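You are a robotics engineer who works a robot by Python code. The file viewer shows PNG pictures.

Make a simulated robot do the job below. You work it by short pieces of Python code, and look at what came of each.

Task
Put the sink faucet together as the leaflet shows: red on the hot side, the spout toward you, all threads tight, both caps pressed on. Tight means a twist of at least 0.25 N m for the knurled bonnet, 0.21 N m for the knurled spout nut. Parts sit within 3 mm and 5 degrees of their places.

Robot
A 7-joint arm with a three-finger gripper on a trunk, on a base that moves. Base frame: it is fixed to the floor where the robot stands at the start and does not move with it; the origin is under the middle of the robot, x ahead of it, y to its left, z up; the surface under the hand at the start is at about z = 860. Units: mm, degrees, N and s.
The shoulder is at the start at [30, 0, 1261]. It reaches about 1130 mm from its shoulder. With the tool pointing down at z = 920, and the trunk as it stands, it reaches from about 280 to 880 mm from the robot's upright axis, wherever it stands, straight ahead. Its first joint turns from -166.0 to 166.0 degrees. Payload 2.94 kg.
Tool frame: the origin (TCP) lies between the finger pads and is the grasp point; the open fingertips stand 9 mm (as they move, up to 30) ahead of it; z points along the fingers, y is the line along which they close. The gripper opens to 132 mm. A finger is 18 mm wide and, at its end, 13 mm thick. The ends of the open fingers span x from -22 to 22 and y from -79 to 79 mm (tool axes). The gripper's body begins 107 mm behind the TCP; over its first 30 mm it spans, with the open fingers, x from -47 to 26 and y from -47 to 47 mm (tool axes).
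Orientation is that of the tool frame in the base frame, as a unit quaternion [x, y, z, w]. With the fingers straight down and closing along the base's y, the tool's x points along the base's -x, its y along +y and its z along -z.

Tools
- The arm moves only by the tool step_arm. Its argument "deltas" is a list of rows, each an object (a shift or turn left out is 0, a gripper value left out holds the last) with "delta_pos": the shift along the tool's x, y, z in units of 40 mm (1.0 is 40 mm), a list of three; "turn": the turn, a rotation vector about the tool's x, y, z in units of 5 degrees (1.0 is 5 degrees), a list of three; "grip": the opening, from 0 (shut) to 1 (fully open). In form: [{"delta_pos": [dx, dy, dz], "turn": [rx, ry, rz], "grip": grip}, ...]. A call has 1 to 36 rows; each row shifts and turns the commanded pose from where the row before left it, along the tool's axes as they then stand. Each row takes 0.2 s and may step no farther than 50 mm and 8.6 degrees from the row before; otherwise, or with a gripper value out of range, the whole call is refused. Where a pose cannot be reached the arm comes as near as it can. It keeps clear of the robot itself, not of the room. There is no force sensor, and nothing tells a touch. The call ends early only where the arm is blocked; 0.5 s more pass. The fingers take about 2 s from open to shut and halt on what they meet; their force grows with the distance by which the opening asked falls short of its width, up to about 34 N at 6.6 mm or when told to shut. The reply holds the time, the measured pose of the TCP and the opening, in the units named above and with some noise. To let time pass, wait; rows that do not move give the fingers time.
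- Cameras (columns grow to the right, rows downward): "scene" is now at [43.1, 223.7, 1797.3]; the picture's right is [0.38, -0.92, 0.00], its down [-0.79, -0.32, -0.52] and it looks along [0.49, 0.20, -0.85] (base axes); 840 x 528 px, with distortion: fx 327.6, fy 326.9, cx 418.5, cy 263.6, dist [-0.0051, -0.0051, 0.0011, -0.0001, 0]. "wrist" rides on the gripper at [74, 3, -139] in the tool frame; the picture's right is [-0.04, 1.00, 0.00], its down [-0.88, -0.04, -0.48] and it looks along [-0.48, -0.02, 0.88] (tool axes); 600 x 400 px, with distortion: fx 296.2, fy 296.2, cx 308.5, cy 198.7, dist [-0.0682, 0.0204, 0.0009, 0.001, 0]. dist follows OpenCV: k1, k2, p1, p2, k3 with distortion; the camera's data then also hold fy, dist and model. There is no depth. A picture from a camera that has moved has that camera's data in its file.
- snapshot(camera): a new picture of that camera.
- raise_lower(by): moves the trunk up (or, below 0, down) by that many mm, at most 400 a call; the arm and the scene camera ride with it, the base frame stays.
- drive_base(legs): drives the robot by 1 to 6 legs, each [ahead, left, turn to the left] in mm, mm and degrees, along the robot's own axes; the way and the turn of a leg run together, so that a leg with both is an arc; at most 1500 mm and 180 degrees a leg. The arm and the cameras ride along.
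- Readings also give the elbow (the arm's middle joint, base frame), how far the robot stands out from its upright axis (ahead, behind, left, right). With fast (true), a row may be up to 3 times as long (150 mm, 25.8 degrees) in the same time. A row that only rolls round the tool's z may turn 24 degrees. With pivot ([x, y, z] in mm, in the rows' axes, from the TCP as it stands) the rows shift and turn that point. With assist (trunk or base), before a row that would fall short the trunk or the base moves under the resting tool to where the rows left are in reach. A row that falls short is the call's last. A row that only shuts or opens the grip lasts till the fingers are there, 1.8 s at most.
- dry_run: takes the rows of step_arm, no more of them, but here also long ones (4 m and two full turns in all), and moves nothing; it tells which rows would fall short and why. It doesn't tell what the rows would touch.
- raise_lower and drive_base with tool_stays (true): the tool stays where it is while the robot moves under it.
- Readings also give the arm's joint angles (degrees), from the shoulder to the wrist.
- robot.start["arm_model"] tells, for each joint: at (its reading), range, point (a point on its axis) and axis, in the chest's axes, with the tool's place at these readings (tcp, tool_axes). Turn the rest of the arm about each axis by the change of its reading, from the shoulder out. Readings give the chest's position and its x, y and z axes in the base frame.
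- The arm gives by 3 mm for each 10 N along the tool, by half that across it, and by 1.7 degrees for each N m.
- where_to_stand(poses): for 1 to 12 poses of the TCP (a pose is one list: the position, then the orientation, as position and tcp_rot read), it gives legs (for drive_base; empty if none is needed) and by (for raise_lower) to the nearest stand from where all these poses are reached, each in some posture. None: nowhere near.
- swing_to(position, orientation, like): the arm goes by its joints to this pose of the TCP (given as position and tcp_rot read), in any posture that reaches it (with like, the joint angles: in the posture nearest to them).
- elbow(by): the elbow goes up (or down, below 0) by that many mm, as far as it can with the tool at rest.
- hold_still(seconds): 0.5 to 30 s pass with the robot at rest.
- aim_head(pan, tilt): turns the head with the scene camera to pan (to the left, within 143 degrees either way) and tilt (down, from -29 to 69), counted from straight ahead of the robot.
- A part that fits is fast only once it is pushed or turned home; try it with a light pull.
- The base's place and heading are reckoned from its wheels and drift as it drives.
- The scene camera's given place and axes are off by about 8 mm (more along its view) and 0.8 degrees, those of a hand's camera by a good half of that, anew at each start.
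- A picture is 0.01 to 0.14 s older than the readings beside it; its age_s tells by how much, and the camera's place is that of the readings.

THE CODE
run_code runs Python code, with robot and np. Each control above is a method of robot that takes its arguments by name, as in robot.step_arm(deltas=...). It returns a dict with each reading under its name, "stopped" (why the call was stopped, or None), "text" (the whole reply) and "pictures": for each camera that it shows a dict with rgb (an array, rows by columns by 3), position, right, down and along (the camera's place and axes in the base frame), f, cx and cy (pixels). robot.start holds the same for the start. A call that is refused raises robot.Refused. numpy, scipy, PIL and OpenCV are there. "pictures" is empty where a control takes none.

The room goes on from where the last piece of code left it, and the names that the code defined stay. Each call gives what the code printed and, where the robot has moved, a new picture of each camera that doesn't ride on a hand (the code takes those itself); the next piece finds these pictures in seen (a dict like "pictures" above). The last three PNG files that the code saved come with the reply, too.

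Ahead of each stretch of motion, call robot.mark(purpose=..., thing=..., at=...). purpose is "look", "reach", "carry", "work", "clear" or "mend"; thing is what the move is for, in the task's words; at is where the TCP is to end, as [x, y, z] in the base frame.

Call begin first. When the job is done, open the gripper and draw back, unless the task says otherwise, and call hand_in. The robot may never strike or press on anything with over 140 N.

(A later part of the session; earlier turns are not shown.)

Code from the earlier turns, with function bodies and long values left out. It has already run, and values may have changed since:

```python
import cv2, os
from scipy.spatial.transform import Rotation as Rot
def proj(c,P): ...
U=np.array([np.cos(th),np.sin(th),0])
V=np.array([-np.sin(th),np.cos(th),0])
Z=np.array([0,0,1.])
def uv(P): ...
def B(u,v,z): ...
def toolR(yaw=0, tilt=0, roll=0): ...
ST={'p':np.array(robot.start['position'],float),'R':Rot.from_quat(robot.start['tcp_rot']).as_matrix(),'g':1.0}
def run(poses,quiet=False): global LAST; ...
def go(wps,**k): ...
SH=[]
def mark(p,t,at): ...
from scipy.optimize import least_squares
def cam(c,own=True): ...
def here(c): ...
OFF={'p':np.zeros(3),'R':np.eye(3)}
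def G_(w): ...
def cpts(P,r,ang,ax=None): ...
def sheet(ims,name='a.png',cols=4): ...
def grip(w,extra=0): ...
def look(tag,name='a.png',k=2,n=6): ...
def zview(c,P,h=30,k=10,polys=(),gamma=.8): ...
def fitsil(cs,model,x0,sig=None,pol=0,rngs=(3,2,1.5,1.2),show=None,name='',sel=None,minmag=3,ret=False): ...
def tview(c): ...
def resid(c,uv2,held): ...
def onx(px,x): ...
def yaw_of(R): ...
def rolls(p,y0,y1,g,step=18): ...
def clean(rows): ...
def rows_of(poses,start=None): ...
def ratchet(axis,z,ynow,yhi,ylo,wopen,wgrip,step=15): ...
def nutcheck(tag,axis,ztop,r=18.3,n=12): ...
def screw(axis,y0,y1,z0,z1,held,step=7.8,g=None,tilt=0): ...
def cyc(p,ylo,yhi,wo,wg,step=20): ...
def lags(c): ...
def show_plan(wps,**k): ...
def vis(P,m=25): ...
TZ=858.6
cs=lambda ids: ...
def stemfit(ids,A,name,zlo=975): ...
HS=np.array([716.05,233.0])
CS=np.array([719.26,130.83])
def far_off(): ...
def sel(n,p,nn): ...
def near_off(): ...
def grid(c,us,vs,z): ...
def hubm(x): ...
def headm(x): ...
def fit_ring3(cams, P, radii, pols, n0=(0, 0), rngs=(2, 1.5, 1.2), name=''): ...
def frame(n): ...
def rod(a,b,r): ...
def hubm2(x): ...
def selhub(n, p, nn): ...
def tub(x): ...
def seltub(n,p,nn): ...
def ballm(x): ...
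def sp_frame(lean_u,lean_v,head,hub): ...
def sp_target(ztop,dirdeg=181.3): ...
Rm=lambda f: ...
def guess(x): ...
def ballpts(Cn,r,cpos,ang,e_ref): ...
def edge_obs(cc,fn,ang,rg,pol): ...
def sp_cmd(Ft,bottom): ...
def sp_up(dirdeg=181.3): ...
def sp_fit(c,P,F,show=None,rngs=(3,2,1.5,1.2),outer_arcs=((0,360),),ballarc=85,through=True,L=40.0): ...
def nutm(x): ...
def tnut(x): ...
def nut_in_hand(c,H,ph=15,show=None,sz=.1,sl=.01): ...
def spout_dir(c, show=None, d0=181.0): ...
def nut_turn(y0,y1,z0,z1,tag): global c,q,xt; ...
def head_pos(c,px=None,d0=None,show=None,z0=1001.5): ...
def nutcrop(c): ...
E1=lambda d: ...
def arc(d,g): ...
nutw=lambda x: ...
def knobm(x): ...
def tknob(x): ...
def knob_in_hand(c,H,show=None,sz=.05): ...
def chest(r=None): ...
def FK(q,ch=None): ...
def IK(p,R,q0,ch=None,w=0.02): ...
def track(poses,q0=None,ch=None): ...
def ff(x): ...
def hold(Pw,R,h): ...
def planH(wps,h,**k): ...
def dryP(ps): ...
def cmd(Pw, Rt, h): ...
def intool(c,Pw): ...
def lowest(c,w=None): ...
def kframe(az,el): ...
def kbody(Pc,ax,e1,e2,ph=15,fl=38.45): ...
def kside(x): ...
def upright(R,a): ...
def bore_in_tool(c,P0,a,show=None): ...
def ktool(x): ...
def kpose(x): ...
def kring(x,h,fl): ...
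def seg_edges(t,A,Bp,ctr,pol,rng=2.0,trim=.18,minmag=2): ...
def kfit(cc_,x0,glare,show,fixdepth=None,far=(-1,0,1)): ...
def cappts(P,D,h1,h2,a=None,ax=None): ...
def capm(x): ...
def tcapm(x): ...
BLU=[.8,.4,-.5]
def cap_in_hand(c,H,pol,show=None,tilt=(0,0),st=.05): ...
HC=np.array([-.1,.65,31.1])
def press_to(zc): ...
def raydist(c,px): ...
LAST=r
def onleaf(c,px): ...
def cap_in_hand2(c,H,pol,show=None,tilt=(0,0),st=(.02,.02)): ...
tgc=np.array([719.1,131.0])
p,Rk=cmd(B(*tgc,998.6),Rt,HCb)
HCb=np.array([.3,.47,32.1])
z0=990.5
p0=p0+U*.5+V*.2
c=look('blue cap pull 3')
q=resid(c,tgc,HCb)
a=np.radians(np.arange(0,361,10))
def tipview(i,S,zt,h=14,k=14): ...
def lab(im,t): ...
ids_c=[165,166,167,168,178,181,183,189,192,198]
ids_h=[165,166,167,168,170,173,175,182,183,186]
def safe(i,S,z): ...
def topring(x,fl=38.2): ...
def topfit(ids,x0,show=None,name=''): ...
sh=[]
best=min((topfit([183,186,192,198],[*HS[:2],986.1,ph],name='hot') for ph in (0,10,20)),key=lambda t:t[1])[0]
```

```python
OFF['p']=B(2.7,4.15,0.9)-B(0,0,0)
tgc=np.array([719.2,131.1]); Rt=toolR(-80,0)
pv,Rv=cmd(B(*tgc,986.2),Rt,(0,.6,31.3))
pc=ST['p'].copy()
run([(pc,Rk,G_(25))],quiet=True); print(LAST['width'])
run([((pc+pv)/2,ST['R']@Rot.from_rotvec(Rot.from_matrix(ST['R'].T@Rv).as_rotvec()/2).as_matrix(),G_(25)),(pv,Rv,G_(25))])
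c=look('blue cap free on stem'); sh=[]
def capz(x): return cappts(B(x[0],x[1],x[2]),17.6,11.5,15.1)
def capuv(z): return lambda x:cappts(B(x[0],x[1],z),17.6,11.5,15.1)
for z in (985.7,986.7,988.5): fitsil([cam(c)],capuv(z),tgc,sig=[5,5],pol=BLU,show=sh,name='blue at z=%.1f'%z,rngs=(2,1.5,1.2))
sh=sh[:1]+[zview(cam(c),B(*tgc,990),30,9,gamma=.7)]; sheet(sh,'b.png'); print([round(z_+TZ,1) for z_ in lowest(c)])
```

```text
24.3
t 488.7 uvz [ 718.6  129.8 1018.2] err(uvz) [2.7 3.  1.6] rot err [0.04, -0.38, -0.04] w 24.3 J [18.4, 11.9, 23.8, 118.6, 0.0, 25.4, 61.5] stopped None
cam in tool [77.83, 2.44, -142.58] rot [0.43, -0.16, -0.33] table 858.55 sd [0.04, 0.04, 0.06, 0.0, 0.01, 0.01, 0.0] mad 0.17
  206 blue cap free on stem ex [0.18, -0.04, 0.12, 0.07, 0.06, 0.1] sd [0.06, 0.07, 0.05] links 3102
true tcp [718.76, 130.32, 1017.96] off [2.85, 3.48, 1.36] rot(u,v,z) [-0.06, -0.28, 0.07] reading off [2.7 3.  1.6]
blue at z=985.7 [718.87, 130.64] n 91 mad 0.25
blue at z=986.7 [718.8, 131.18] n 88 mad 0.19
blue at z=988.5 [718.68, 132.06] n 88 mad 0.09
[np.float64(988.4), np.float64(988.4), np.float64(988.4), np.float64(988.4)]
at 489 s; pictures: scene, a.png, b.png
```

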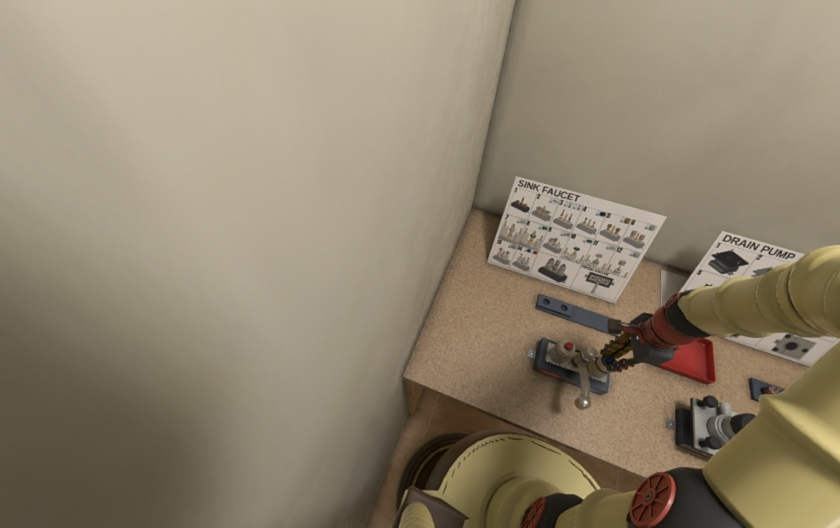

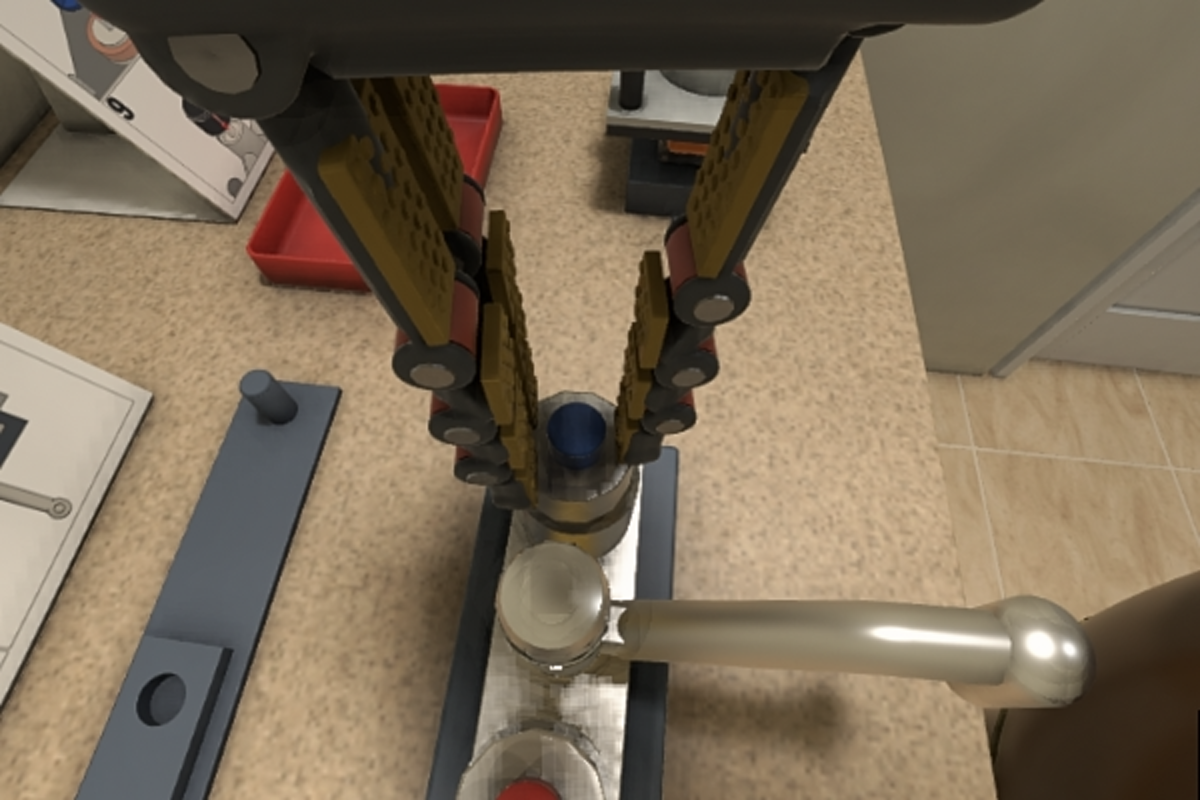

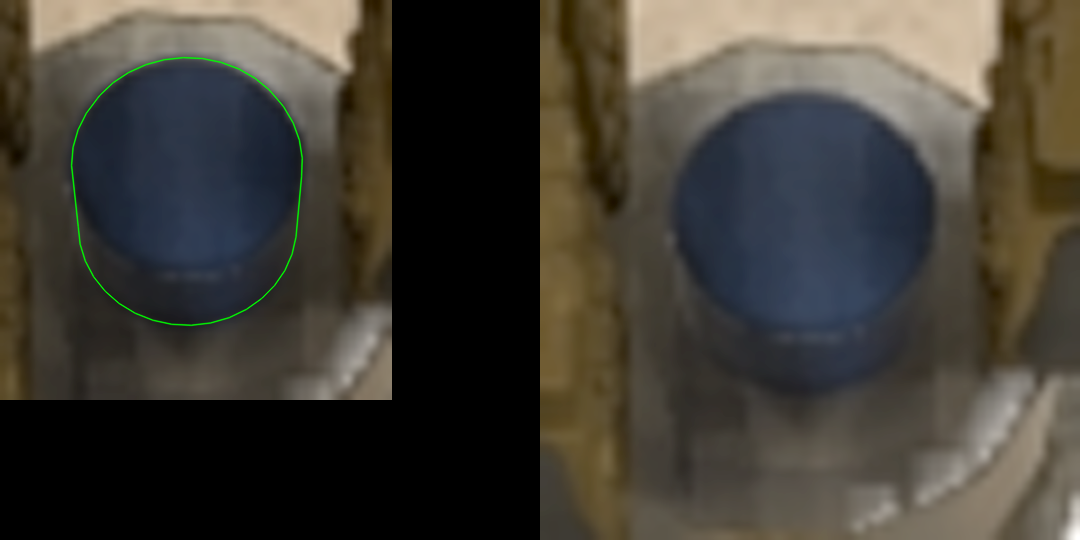

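```python
pv=ST['p']+V*.5-U*.2-Z*.5
run([(pv,Rv,G_(19)),(pv,Rv,0.)],quiet=True); grip(0)
c=look('blue regripped',name=None); sh=[]
pp,RR=here(c); zin=pp[2]-985.8; print('in-hand z',round(zin,2))
xh=cap_in_hand2(c,(0,.6,zin),BLU,sh); resid(c,tgc,xh[:3])
run([(pv+Z*2,Rv,0.),(pv+Z*4,Rv,0.)])
c=look('blue lifted'); xh=cap_in_hand2(c,(0,.6,zin),BLU,sh); resid(c,tgc,xh[:3])
sh+=[zview(tview(c),HC,25,10,gamma=.7),zview(tview(SH[188]),HC,25,10,gamma=.7)]; sheet(sh,'b.png')
```

```text
t 490.1 uvz [ 717.8  130.7 1018. ] err(uvz) [2.1 3.4 1.9] rot err [0.08, -0.02, 0.11] w 16.4 J [18.2, 12.0, 23.9, 118.5, -0.2, 25.5, 61.8] stopped None
cam in tool [77.83, 2.44, -142.58] rot [0.43, -0.16, -0.33] table 858.55 sd [0.04, 0.04, 0.06, 0.0, 0.01, 0.01, 0.0] mad 0.17
  207 blue regripped ex [-0.26, 0.88, -0.16, -0.01, -0.04, 0.0] sd [0.06, 0.07, 0.05] links 3098
true tcp [718.53, 131.23, 1017.45] off [2.82, 3.88, 1.35] rot(u,v,z) [-0.04, -0.06, 0.1] reading off [2.1 3.4 1.9]
in-hand z 31.65
cap in tool [-0.85, 0.47, 31.65, 0.0, 0.0] n 75 mad 0.19
held point at [719.06, 130.44, 985.8] miss [-0.14, -0.66]
t 491.1 uvz [ 718.9  131.2 1021.8] err(uvz) [3.2 3.9 1.7] rot err [0.03, -0.13, 0.11] w 16.4 J [18.3, 11.6, 23.7, 118.7, -0.1, 25.9, 61.8] stopped None
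cam in tool [77.83, 2.44, -142.58] rot [0.43, -0.16, -0.33] table 858.55 sd [0.04, 0.04, 0.06, 0.0, 0.01, 0.01, 0.0] mad 0.17
  208 blue lifted ex [-0.51, 0.22, 0.14, -0.01, -0.04, -0.05] sd [0.06, 0.07, 0.05] links 3221
true tcp [718.45, 131.57, 1021.37] off [2.74, 4.23, 1.27] rot(u,v,z) [-0.06, -0.13, 0.06] reading off [3.2 3.9 1.7]
cap in tool [-0.89, 0.48, 31.65, -0.0, 0.0] n 70 mad 0.19
held point at [719.03, 130.73, 989.72] miss [-0.17, -0.37]
at 491 s; pictures: scene, a.png, b.png
```

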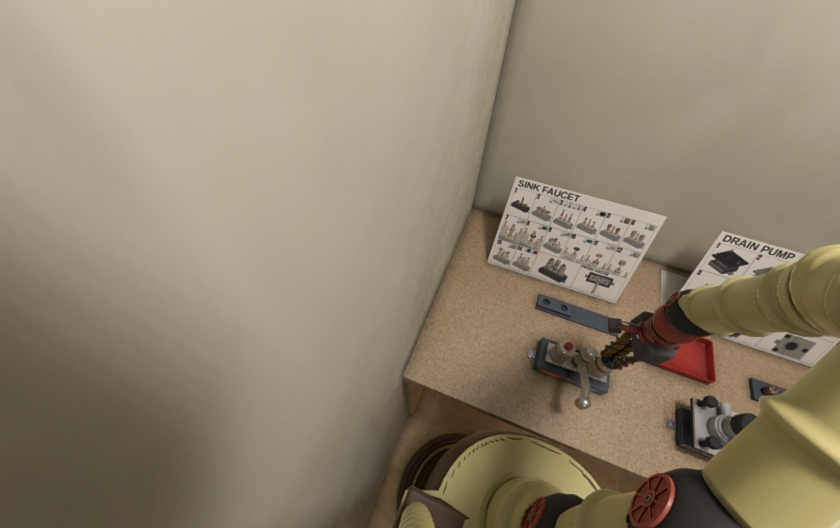

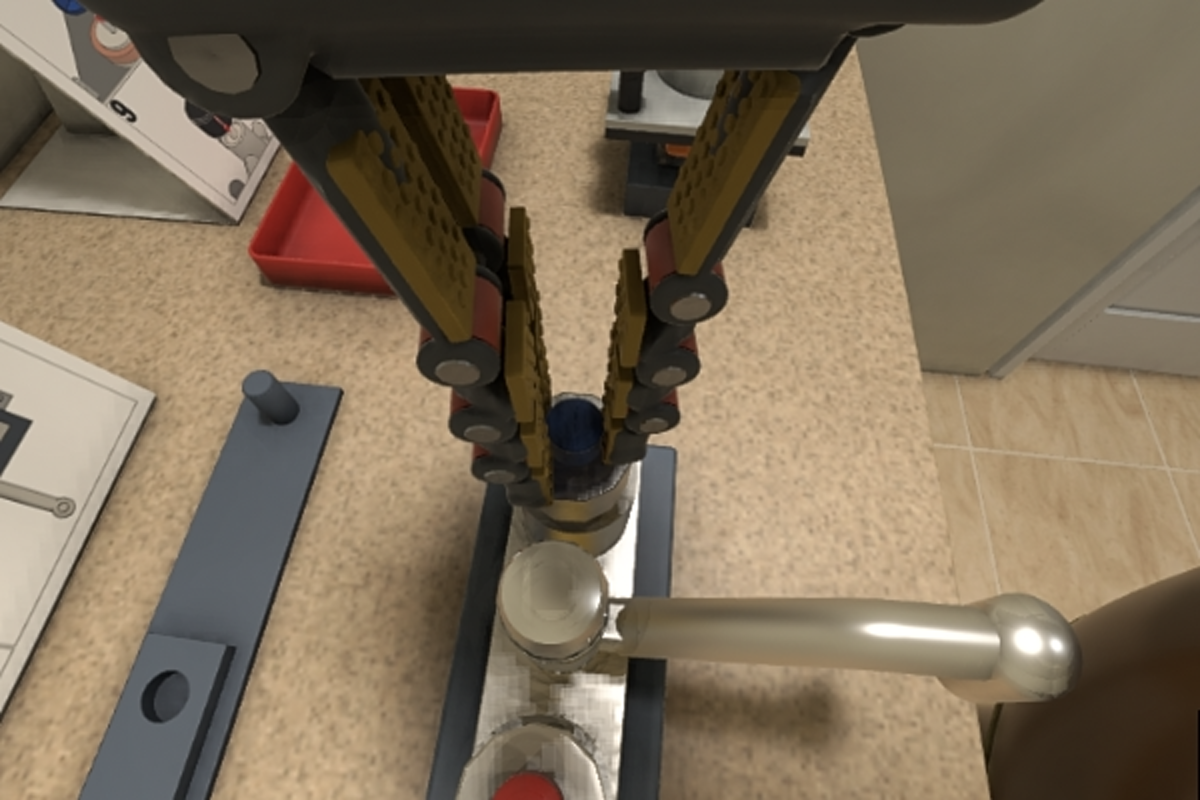

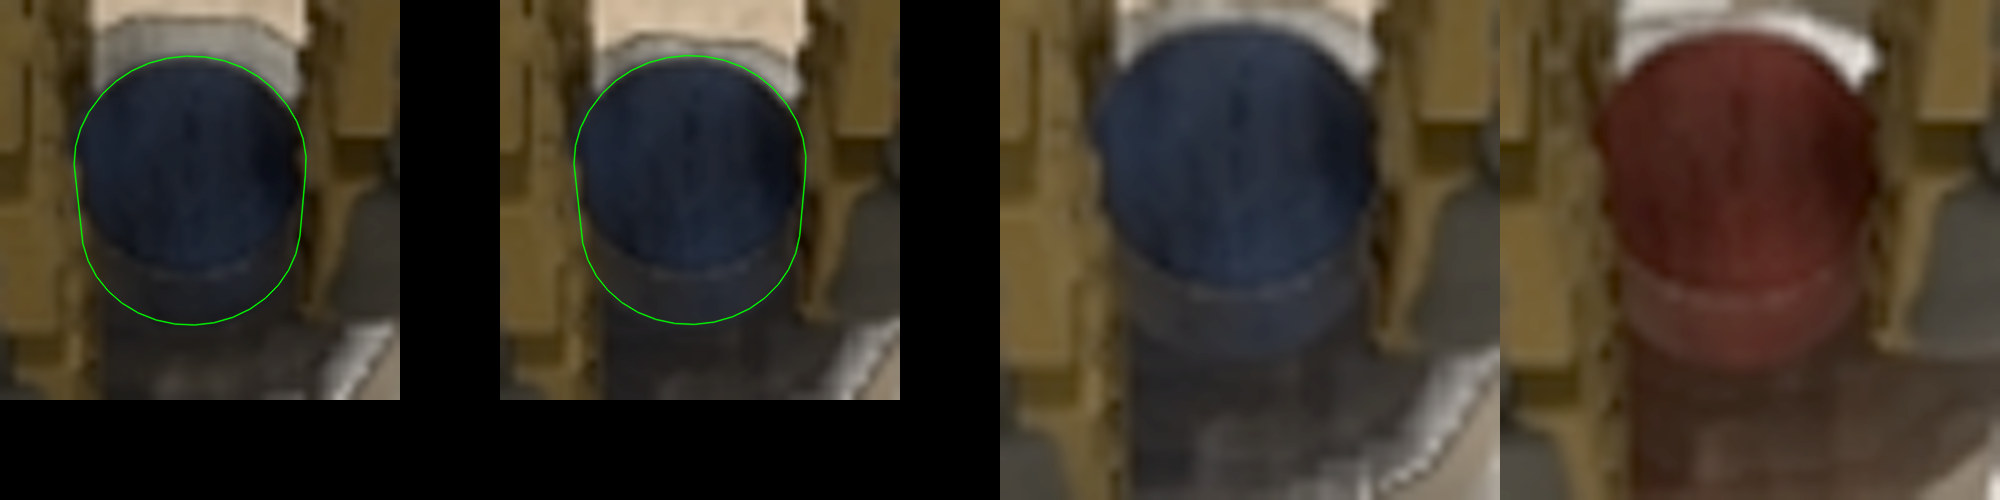

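```python
HCb=np.array([-.87,.48,31.65]); tgc=np.array([719.1,131.2])
p=ST['p']+V*.6+U*.1-Z*.6
run([(p,Rv,0.)])
c=look('blue centred',name=None); xh=cap_in_hand2(c,HCb,BLU); resid(c,tgc,xh[:3])
# apparent stem axes in the like views before each cap
def stemsil(x): return np.vstack([cpts(B(x[0],x[1],987.5),3.95,a),cpts(B(x[0],x[1],x[2]-1.5),3.95,a),cpts(B(x[0],x[1],x[2]),2.6,a)])
sh=[]
for i,S in ((186,HS),(198,CS),(165,CS),(168,CS),(168,HS)):
    cc=cam(SH[i]); ctr=proj(cc,B(*S[:2],992))
    fitsil([cc],stemsil,[*S[:2],995.8],sig=[3,3,.01],name='stem %d'%i,rngs=(1.5,1.2),show=sh,sel=lambda n,p,nn:nn[:,1]>-.3)
sheet(sh,'a.png',cols=5)
```

```text
t 491.4 uvz [ 719.   131.3 1021.4] err(uvz) [3.1 3.4 1.9] rot err [0.08, -0.02, 0.11] w 16.4 J [18.2, 11.6, 23.7, 118.7, -0.1, 25.9, 61.8] stopped None
cam in tool [77.83, 2.44, -142.57] rot [0.43, -0.16, -0.33] table 858.55 sd [0.04, 0.04, 0.06, 0.0, 0.01, 0.01, 0.0] mad 0.17
  209 blue centred ex [-0.47, 0.3, 0.04, -0.05, -0.06, -0.04] sd [0.06, 0.07, 0.05] links 3410
true tcp [718.55, 131.58, 1020.97] off [2.74, 3.64, 1.47] rot(u,v,z) [-0.05, -0.1, 0.07] reading off [3.1 3.4 1.9]
cap in tool [-0.94, 0.48, 31.65, 0.0, -0.0] n 70 mad 0.16
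held point at [719.12, 130.71, 989.32] miss [0.02, -0.49]
stem 186 [715.98, 233.31, 995.8] n 28 mad 0.1
stem 198 [718.87, 130.94, 995.8] n 27 mad 0.07
stem 165 [719.09, 130.54, 995.8] n 36 mad 0.09
stem 168 [719.14, 129.9, 995.8] n 29 mad 0.11
stem 168 [716.0, 233.24, 995.8] n 31 mad 0.08
at 491 s; pictures: scene, a.png
```

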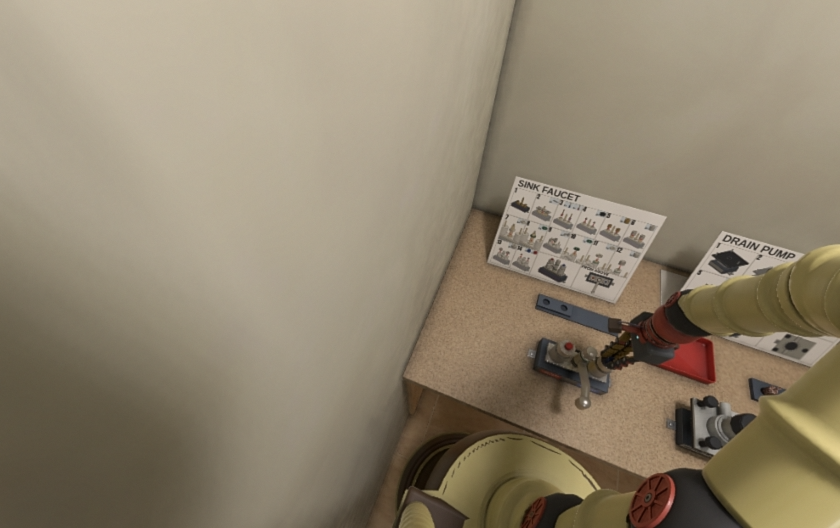

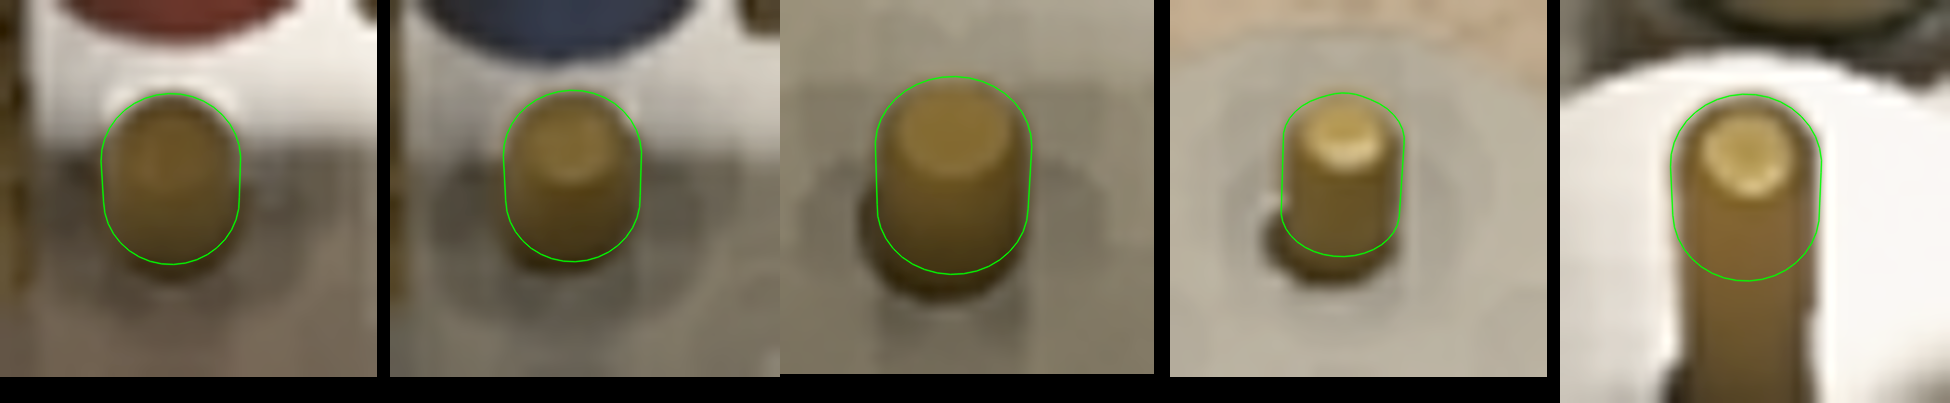

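```python
mark('work','blue cap',B(*tgc,1018))
tgc=np.array([719.1,130.85]); HCb=np.array([-.9,.48,31.65]); p0=ST['p'].copy(); z0=989.32
go([(p0+Z*(981.5-z0),Rv,0.)],v=2.0)
c=look('blue press 3'); xh=cap_in_hand2(c,HCb,BLU); q=resid(c,tgc,HCb); print('asked 981.5 got',round(q[2],2),[round(z_+TZ,1) for z_ in lowest(c)])
sheet([zview(tview(SH[i]),HC,30,9,gamma=.7) for i in (207,209,c['id'])],'b.png')
```

```text
t 492.7 uvz [ 717.8  131.4 1016.7] err(uvz) [2.  3.5 5. ] rot err [0.03, -0.13, 0.11] w 16.4 J [18.2, 12.1, 24.0, 118.5, -0.1, 25.3, 61.9] stopped None
cam in tool [77.84, 2.44, -142.58] rot [0.43, -0.16, -0.33] table 858.55 sd [0.04, 0.04, 0.06, 0.0, 0.01, 0.01, 0.0] mad 0.17
  210 blue press 3 ex [0.28, 0.5, -0.21, 0.05, -0.04, 0.02] sd [0.06, 0.06, 0.05] links 3323
true tcp [718.4, 131.74, 1016.95] off [2.59, 3.8, 5.27] rot(u,v,z) [-0.07, -0.21, 0.06] reading off [2.  3.5 5. ]
cap in tool [-0.86, 0.43, 31.65, 0.0, 0.0] n 79 mad 0.17
held point at [719.03, 130.89, 985.3] miss [-0.07, 0.04]
asked 981.5 got 985.3 [np.float64(987.9), np.float64(988.0), np.float64(988.0), np.float64(988.0)]
at 493 s; pictures: scene, a.png, b.png
```

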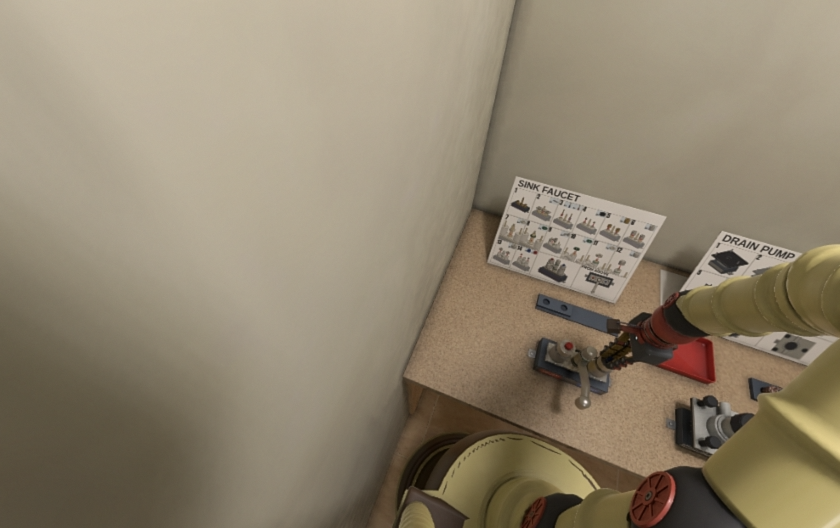

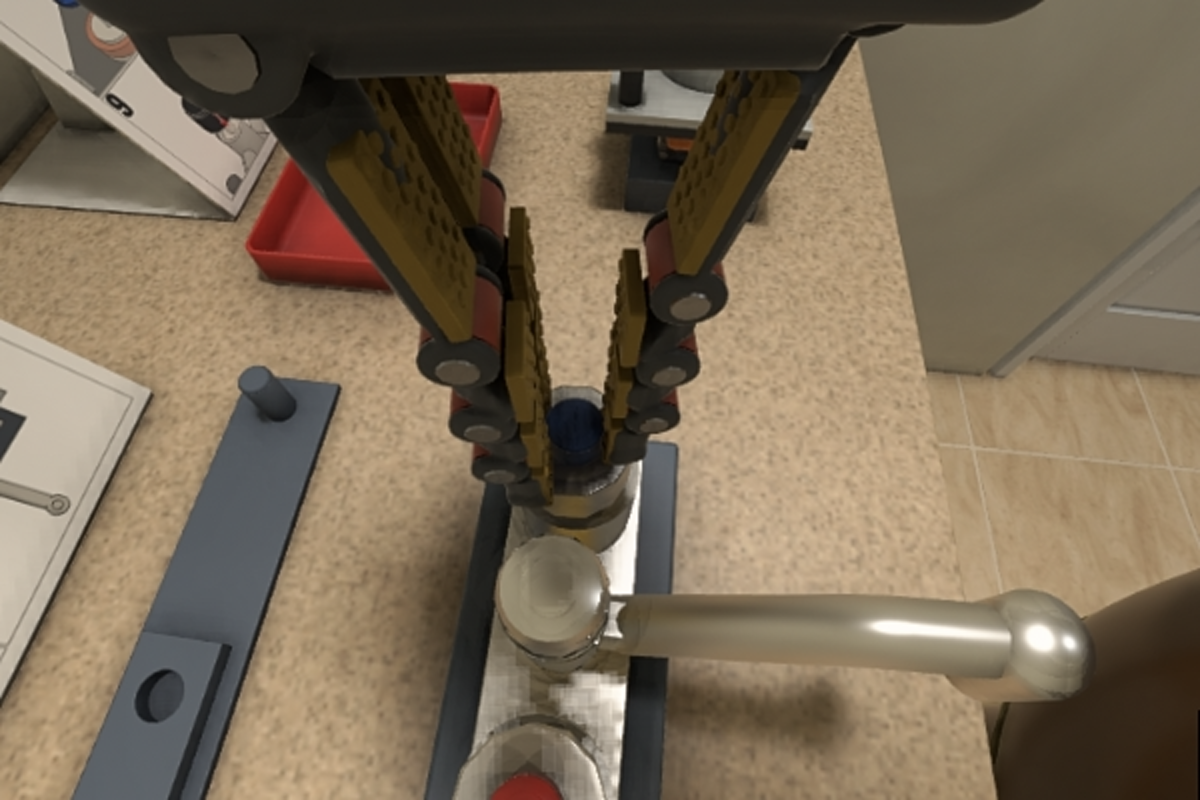

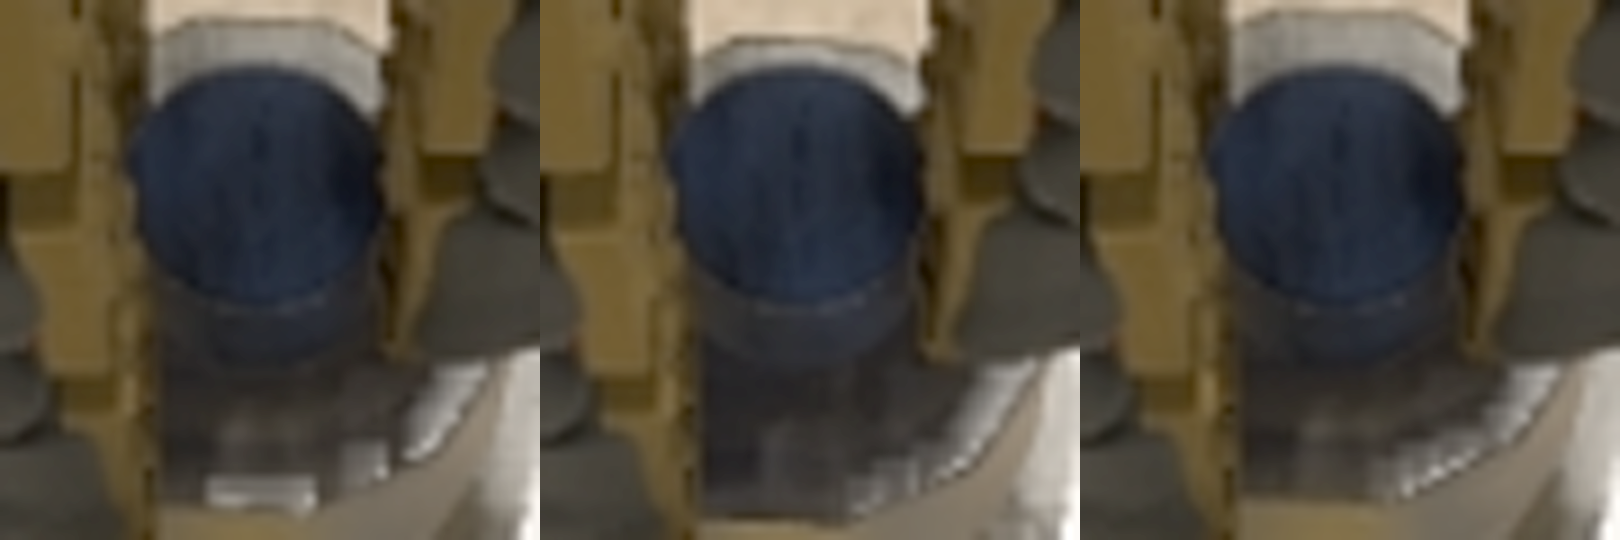

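```python
mark('mend','blue cap',B(*tgc,1018))
go([(p0+Z*(1012-z0),Rv,0.)],v=10)
c=look('blue off',name=None); xh=cap_in_hand2(c,HCb,BLU); q=resid(c,tgc,xh[:3])
go([(p0+Z*(998.5-z0),Rv,0.)],v=7)
c=look('blue at tip 2'); xh=cap_in_hand2(c,HCb,BLU); q=resid(c,tgc,xh[:3])
sheet([zview(tview(SH[i]),HC,30,9,gamma=.7) for i in (c['id']-1,c['id'])],'b.png')
```

```text
t 494.1 uvz [ 716.8  131.4 1043.8] err(uvz) [0.9 3.4 1.6] rot err [0.08, -0.02, 0.11] w 16.4 J [18.2, 9.5, 22.5, 119.2, -0.1, 28.8, 61.9] stopped None
cam in tool [77.84, 2.44, -142.58] rot [0.43, -0.16, -0.33] table 858.55 sd [0.04, 0.04, 0.06, 0.0, 0.01, 0.01, 0.0] mad 0.17
  211 blue off ex [0.33, 1.3, -0.52, -0.0, -0.01, 0.02] sd [0.07, 0.07, 0.06] links 3401
true tcp [718.0, 132.17, 1043.38] off [2.19, 4.22, 1.2] rot(u,v,z) [-0.03, -0.11, 0.06] reading off [0.9 3.4 1.6]
cap in tool [-0.8, 0.5, 31.65, -0.0, 0.0] n 95 mad 0.19
held point at [718.57, 131.44, 1011.73] miss [-0.53, 0.59]
t 495.4 uvz [ 717.6  130.7 1029.1] err(uvz) [1.8 2.8 0.4] rot err [0.08, -0.02, 0.11] w 16.4 J [18.2, 10.7, 23.4, 118.7, -0.1, 27.1, 61.9] stopped None
cam in tool [77.85, 2.45, -142.58] rot [0.43, -0.16, -0.33] table 858.55 sd [0.04, 0.04, 0.06, 0.0, 0.01, 0.01, 0.0] mad 0.17
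  212 blue at tip 2 ex [0.33, 1.28, 0.26, -0.0, -0.04, -0.0] sd [0.06, 0.07, 0.05] links 3514
true tcp [718.63, 132.04, 1029.89] off [2.82, 4.09, 1.21] rot(u,v,z) [-0.02, -0.08, 0.06] reading off [1.8 2.8 0.4]
cap in tool [-0.93, 0.47, 31.65, 0.0, -0.0] n 67 mad 0.17
held point at [719.18, 131.18, 998.24] miss [0.08, 0.33]
at 495 s; pictures: scene, a.png, b.png
```

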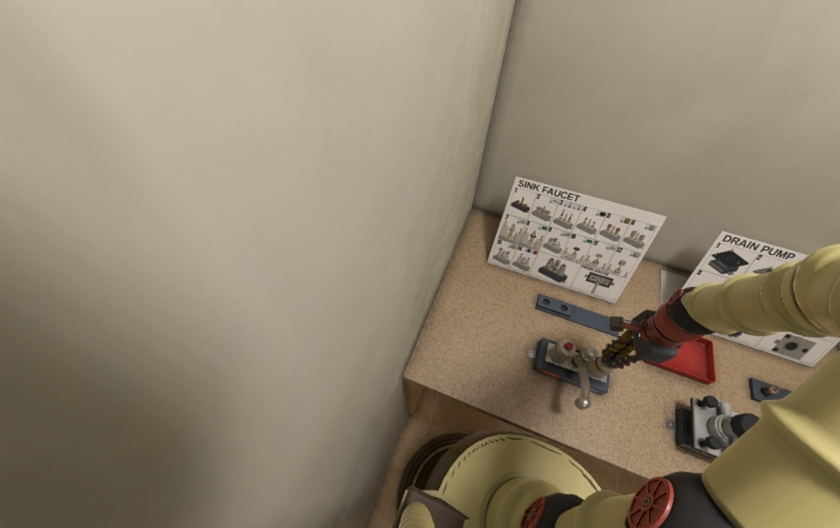

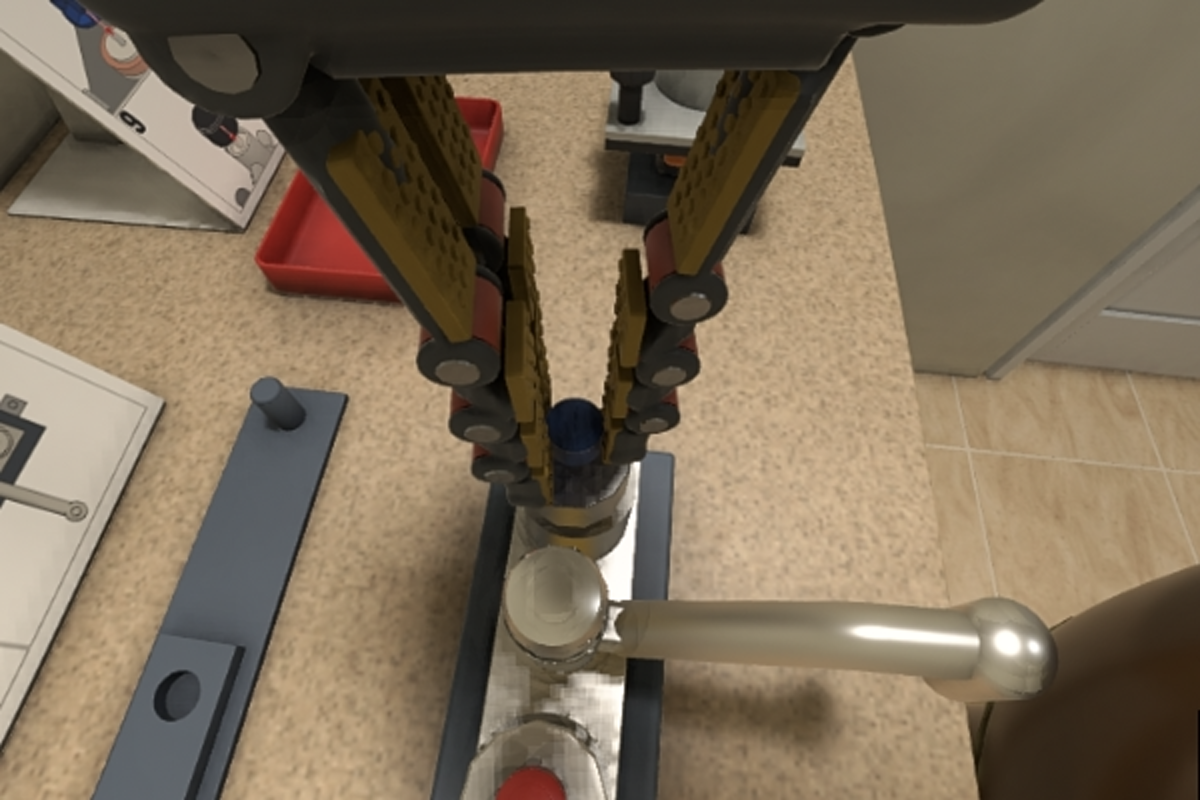

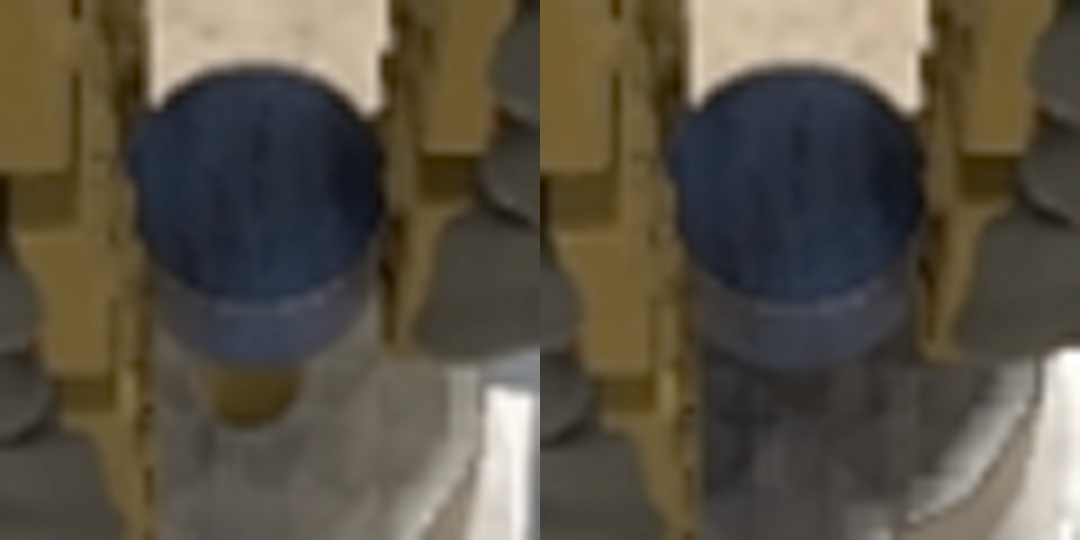

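```python
mark('work','blue cap',B(*tgc,1018))
p0=p0-V*.2
go([(p0+Z*(981.7-z0),Rv,0.)],v=2.5)
c=look('blue press 4'); xh=cap_in_hand2(c,HCb,BLU); q=resid(c,tgc,HCb); print('asked 981.7 got',round(q[2],2))
sheet([zview(tview(SH[i]),HC,30,9,gamma=.7) for i in (210,c['id'])],'b.png')
for i in range(206,c['id']+1): print(i,np.round(uv(here(SH[i])[0]),2).tolist())
```

```text
t 497.3 uvz [ 719.1  131.2 1017.9] err(uvz) [3.3 3.4 6. ] rot err [0.03, -0.13, 0.11] w 16.4 J [18.2, 12.0, 24.2, 118.2, -0.2, 25.5, 61.9] stopped None
cam in tool [77.85, 2.44, -142.58] rot [0.43, -0.16, -0.33] table 858.55 sd [0.04, 0.04, 0.06, 0.0, 0.01, 0.01, 0.0] mad 0.16
  213 blue press 4 ex [-0.54, 0.16, -0.07, 0.04, -0.06, 0.01] sd [0.06, 0.06, 0.05] links 3445
true tcp [718.42, 131.3, 1017.45] off [2.61, 3.55, 5.57] rot(u,v,z) [-0.08, -0.21, 0.06] reading off [3.3 3.4 6. ]
cap in tool [-0.82, 0.43, 31.65, 0.0, 0.0] n 83 mad 0.23
held point at [719.05, 130.44, 985.8] miss [-0.05, -0.41]
asked 981.7 got 985.8
206 [718.74, 130.27, 1017.97]
207 [718.52, 131.19, 1017.47]
208 [718.42, 131.54, 1021.37]
209 [718.53, 131.56, 1020.97]
210 [718.39, 131.72, 1016.95]
211 [717.99, 132.16, 1043.38]
212 [718.64, 132.04, 1029.89]
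213 [718.42, 131.3, 1017.45]
at 497 s; pictures: scene, a.png, b.png
```

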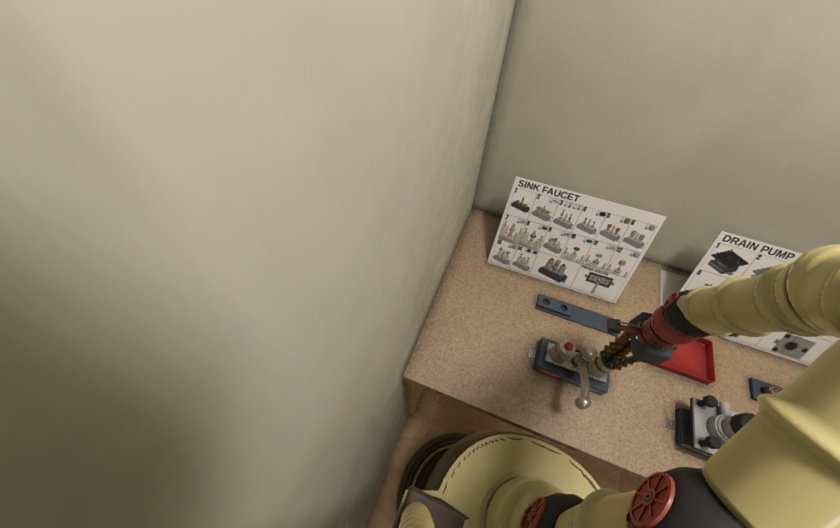

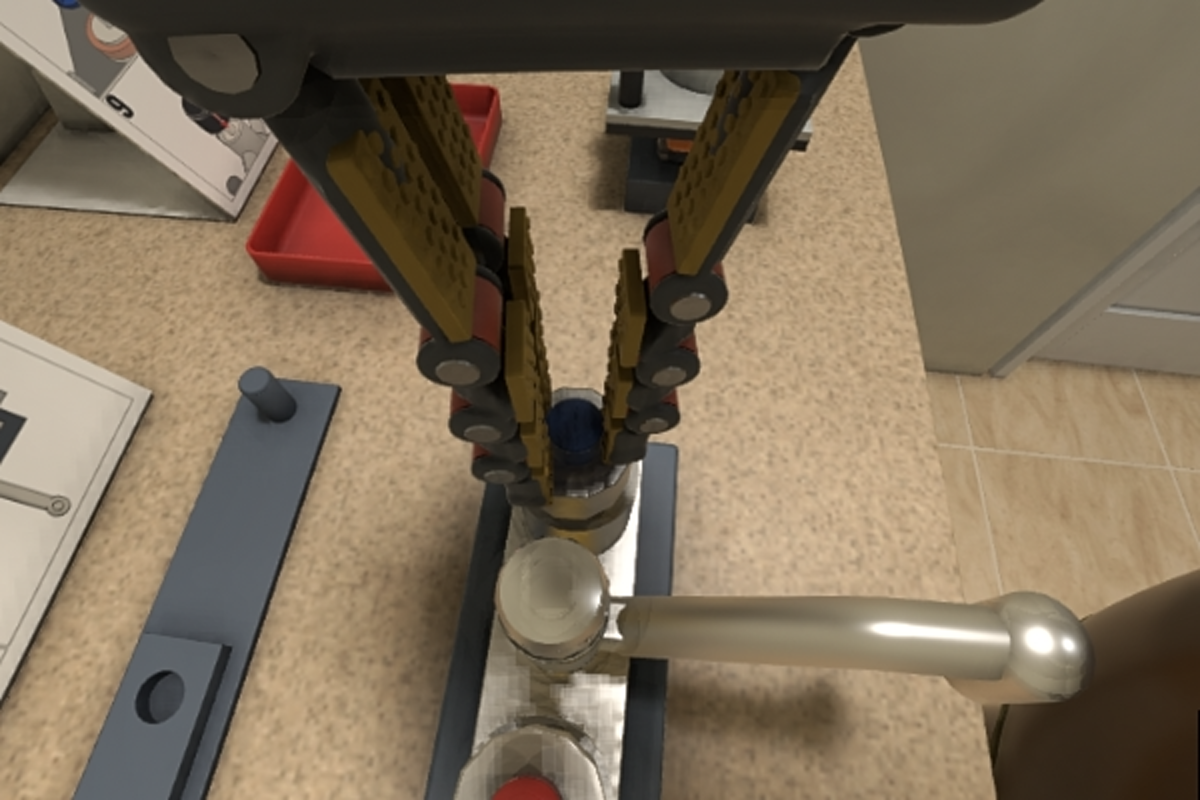

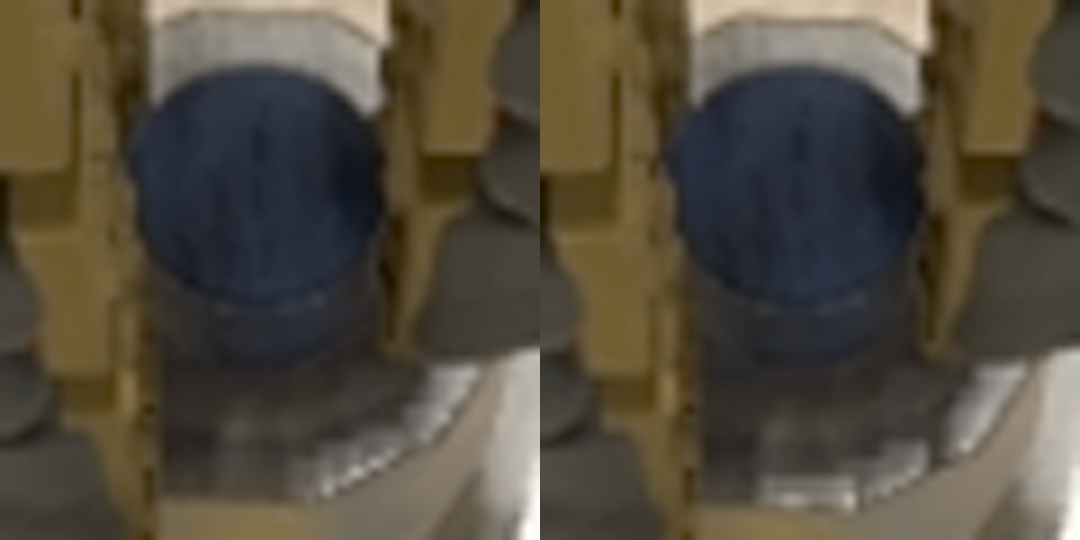

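```python
go([(p0+Z*(977.5-z0),Rv,0.)],v=2.5)
c=look('blue press 5'); xh=cap_in_hand2(c,HCb,BLU); q=resid(c,tgc,HCb); print('asked 977.5 got',round(q[2],2))
sheet([zview(tview(SH[i]),HC,30,9,gamma=.7) for i in (213,c['id'])],'b.png')
for i in range(210,c['id']+1): print(i,np.round(uv(here(SH[i])[0]),2).tolist())
```

```text
t 498.0 uvz [ 719.2  131.1 1017.9] err(uvz) [ 3.4  3.4 10.2] rot err [0.03, -0.13, 0.11] w 16.4 J [18.2, 12.2, 24.2, 118.0, -0.3, 25.6, 62.0] stopped None
cam in tool [77.85, 2.44, -142.58] rot [0.43, -0.16, -0.33] table 858.55 sd [0.04, 0.04, 0.06, 0.0, 0.01, 0.01, 0.0] mad 0.16
  214 blue press 5 ex [-0.54, 0.21, -0.05, 0.03, -0.05, 0.0] sd [0.06, 0.06, 0.05] links 3545
true tcp [718.5, 131.29, 1017.44] off [2.69, 3.55, 9.76] rot(u,v,z) [-0.1, -0.19, 0.06] reading off [ 3.4  3.4 10.2]
cap in tool [-0.85, 0.46, 31.65, -0.0, 0.0] n 85 mad 0.17
held point at [719.11, 130.42, 985.79] miss [0.01, -0.43]
asked 977.5 got 985.79
210 [718.39, 131.72, 1016.95]
211 [718.0, 132.15, 1043.38]
212 [718.64, 132.03, 1029.9]
213 [718.43, 131.29, 1017.45]
214 [718.5, 131.29, 1017.44]
at 498 s; pictures: scene, a.png, b.png
```

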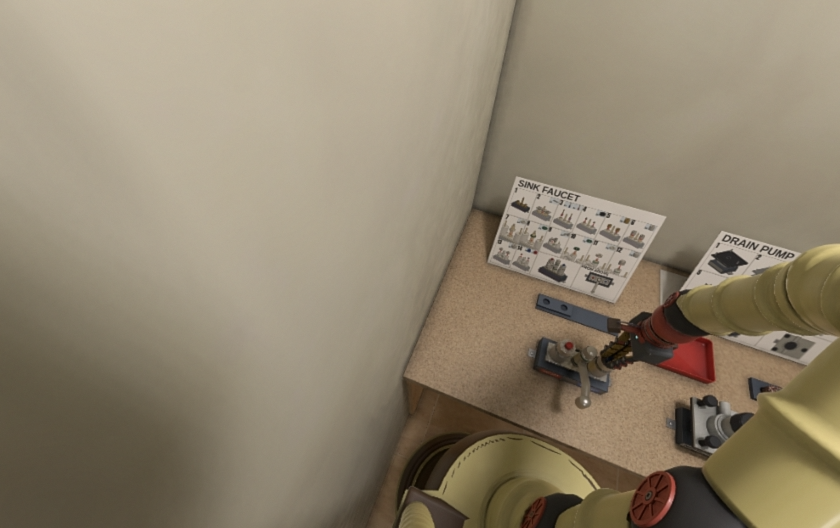

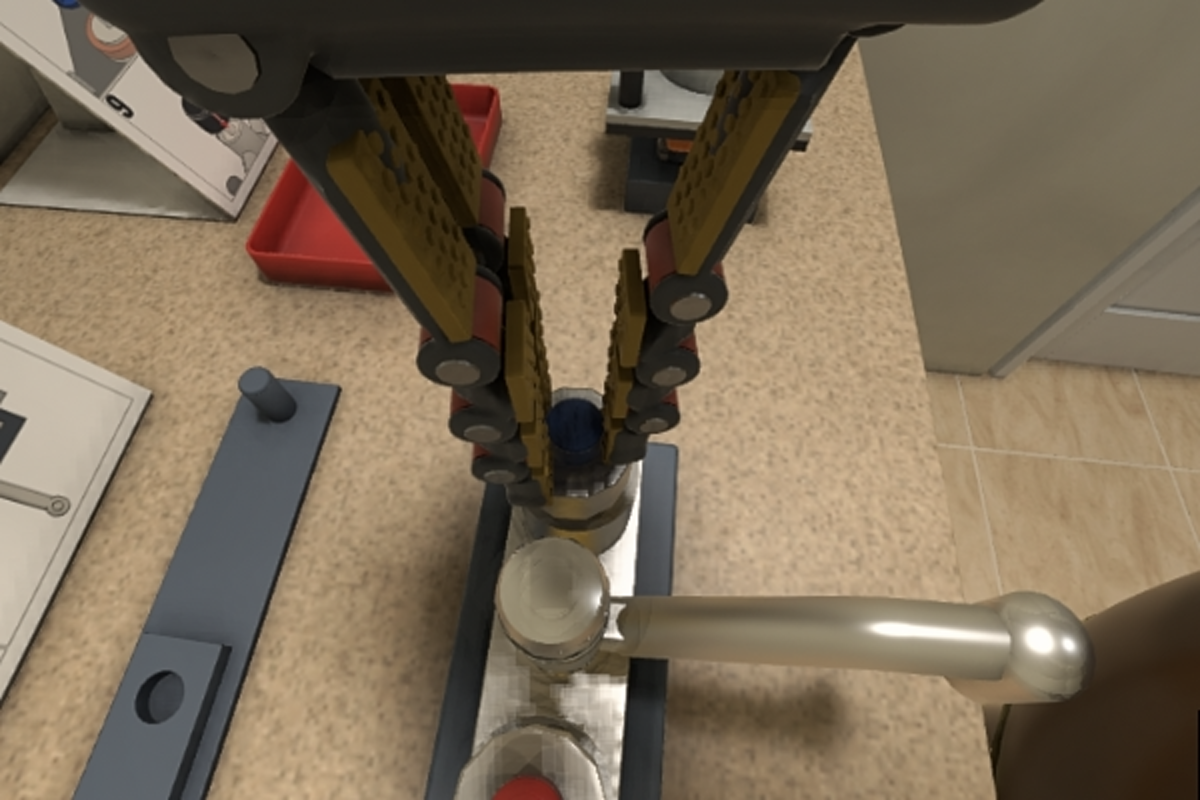

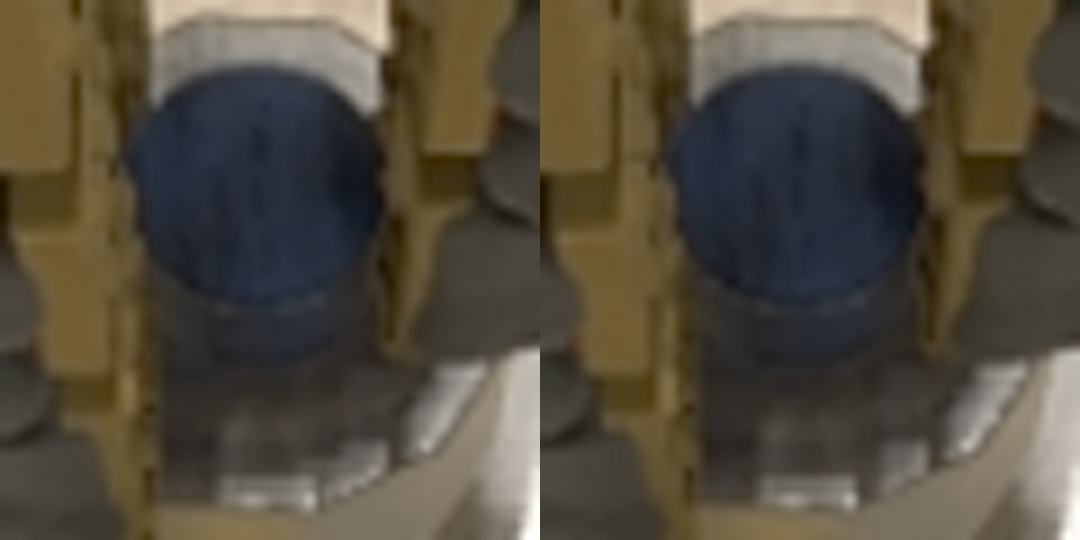

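```python
go([(p0+Z*(973.8-z0),Rv,0.)],v=2.5)
c=look('blue press 6',name=None); xh=cap_in_hand2(c,HCb,BLU); q=resid(c,tgc,HCb); print('asked 973.8 got',round(q[2],2))
zq=q[2]
if abs(zq-985.8)<0.15:
    go([(p0+Z*(987.0-z0),Rv,0.)],v=3.5)
    c=look('blue pull 4'); xh=cap_in_hand2(c,HCb,BLU); q=resid(c,tgc,HCb); print('asked 987.0 got',round(q[2],2))
sheet([zview(tview(SH[i]),HC,30,9,gamma=.7) for i in range(214,c['id']+1)],'b.png')
for i in range(213,c['id']+1): print(i,np.round(uv(here(SH[i])[0]),2).tolist())
```

```text
t 498.8 uvz [ 719.3  131.2 1017.9] err(uvz) [ 3.5  3.5 13.9] rot err [-0.07, -0.08, 0.11] w 16.4 J [18.1, 12.4, 24.2, 117.8, -0.5, 25.7, 62.4] stopped None
cam in tool [77.85, 2.44, -142.58] rot [0.43, -0.16, -0.33] table 858.55 sd [0.04, 0.04, 0.06, 0.0, 0.01, 0.01, 0.0] mad 0.16
  215 blue press 6 ex [-0.18, 0.5, -0.29, 0.06, -0.05, 0.0] sd [0.06, 0.06, 0.05] links 3745
true tcp [718.64, 131.33, 1017.45] off [2.83, 3.58, 13.47] rot(u,v,z) [-0.14, -0.11, 0.06] reading off [ 3.5  3.5 13.9]
cap in tool [-0.85, 0.44, 31.65, 0.0, 0.0] n 80 mad 0.19
held point at [719.22, 130.44, 985.8] miss [0.12, -0.41]
asked 973.8 got 985.8
t 500.3 uvz [ 719.3  131.2 1017.9] err(uvz) [3.5 3.5 0.7] rot err [0.03, -0.13, 0.11] w 16.4 J [18.3, 11.7, 24.3, 118.4, -0.1, 25.6, 61.8] stopped None
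cam in tool [77.85, 2.43, -142.58] rot [0.43, -0.16, -0.33] table 858.55 sd [0.04, 0.04, 0.06, 0.0, 0.01, 0.01, 0.0] mad 0.16
  216 blue pull 4 ex [0.46, 0.57, -0.1, 0.01, 0.01, 0.01] sd [0.06, 0.06, 0.05] links 3624
true tcp [718.6, 131.3, 1017.48] off [2.79, 3.55, 0.3] rot(u,v,z) [-0.03, -0.09, 0.07] reading off [3.5 3.5 0.7]
cap in tool [-0.86, 0.46, 31.65, 0.0, 0.0] n 80 mad 0.18
held point at [719.16, 130.47, 985.83] miss [0.06, -0.38]
asked 987.0 got 985.83
213 [718.43, 131.29, 1017.46]
214 [718.51, 131.29, 1017.44]
215 [718.64, 131.33, 1017.45]
216 [718.6, 131.3, 1017.48]
at 500 s; pictures: scene, a.png, b.png
```

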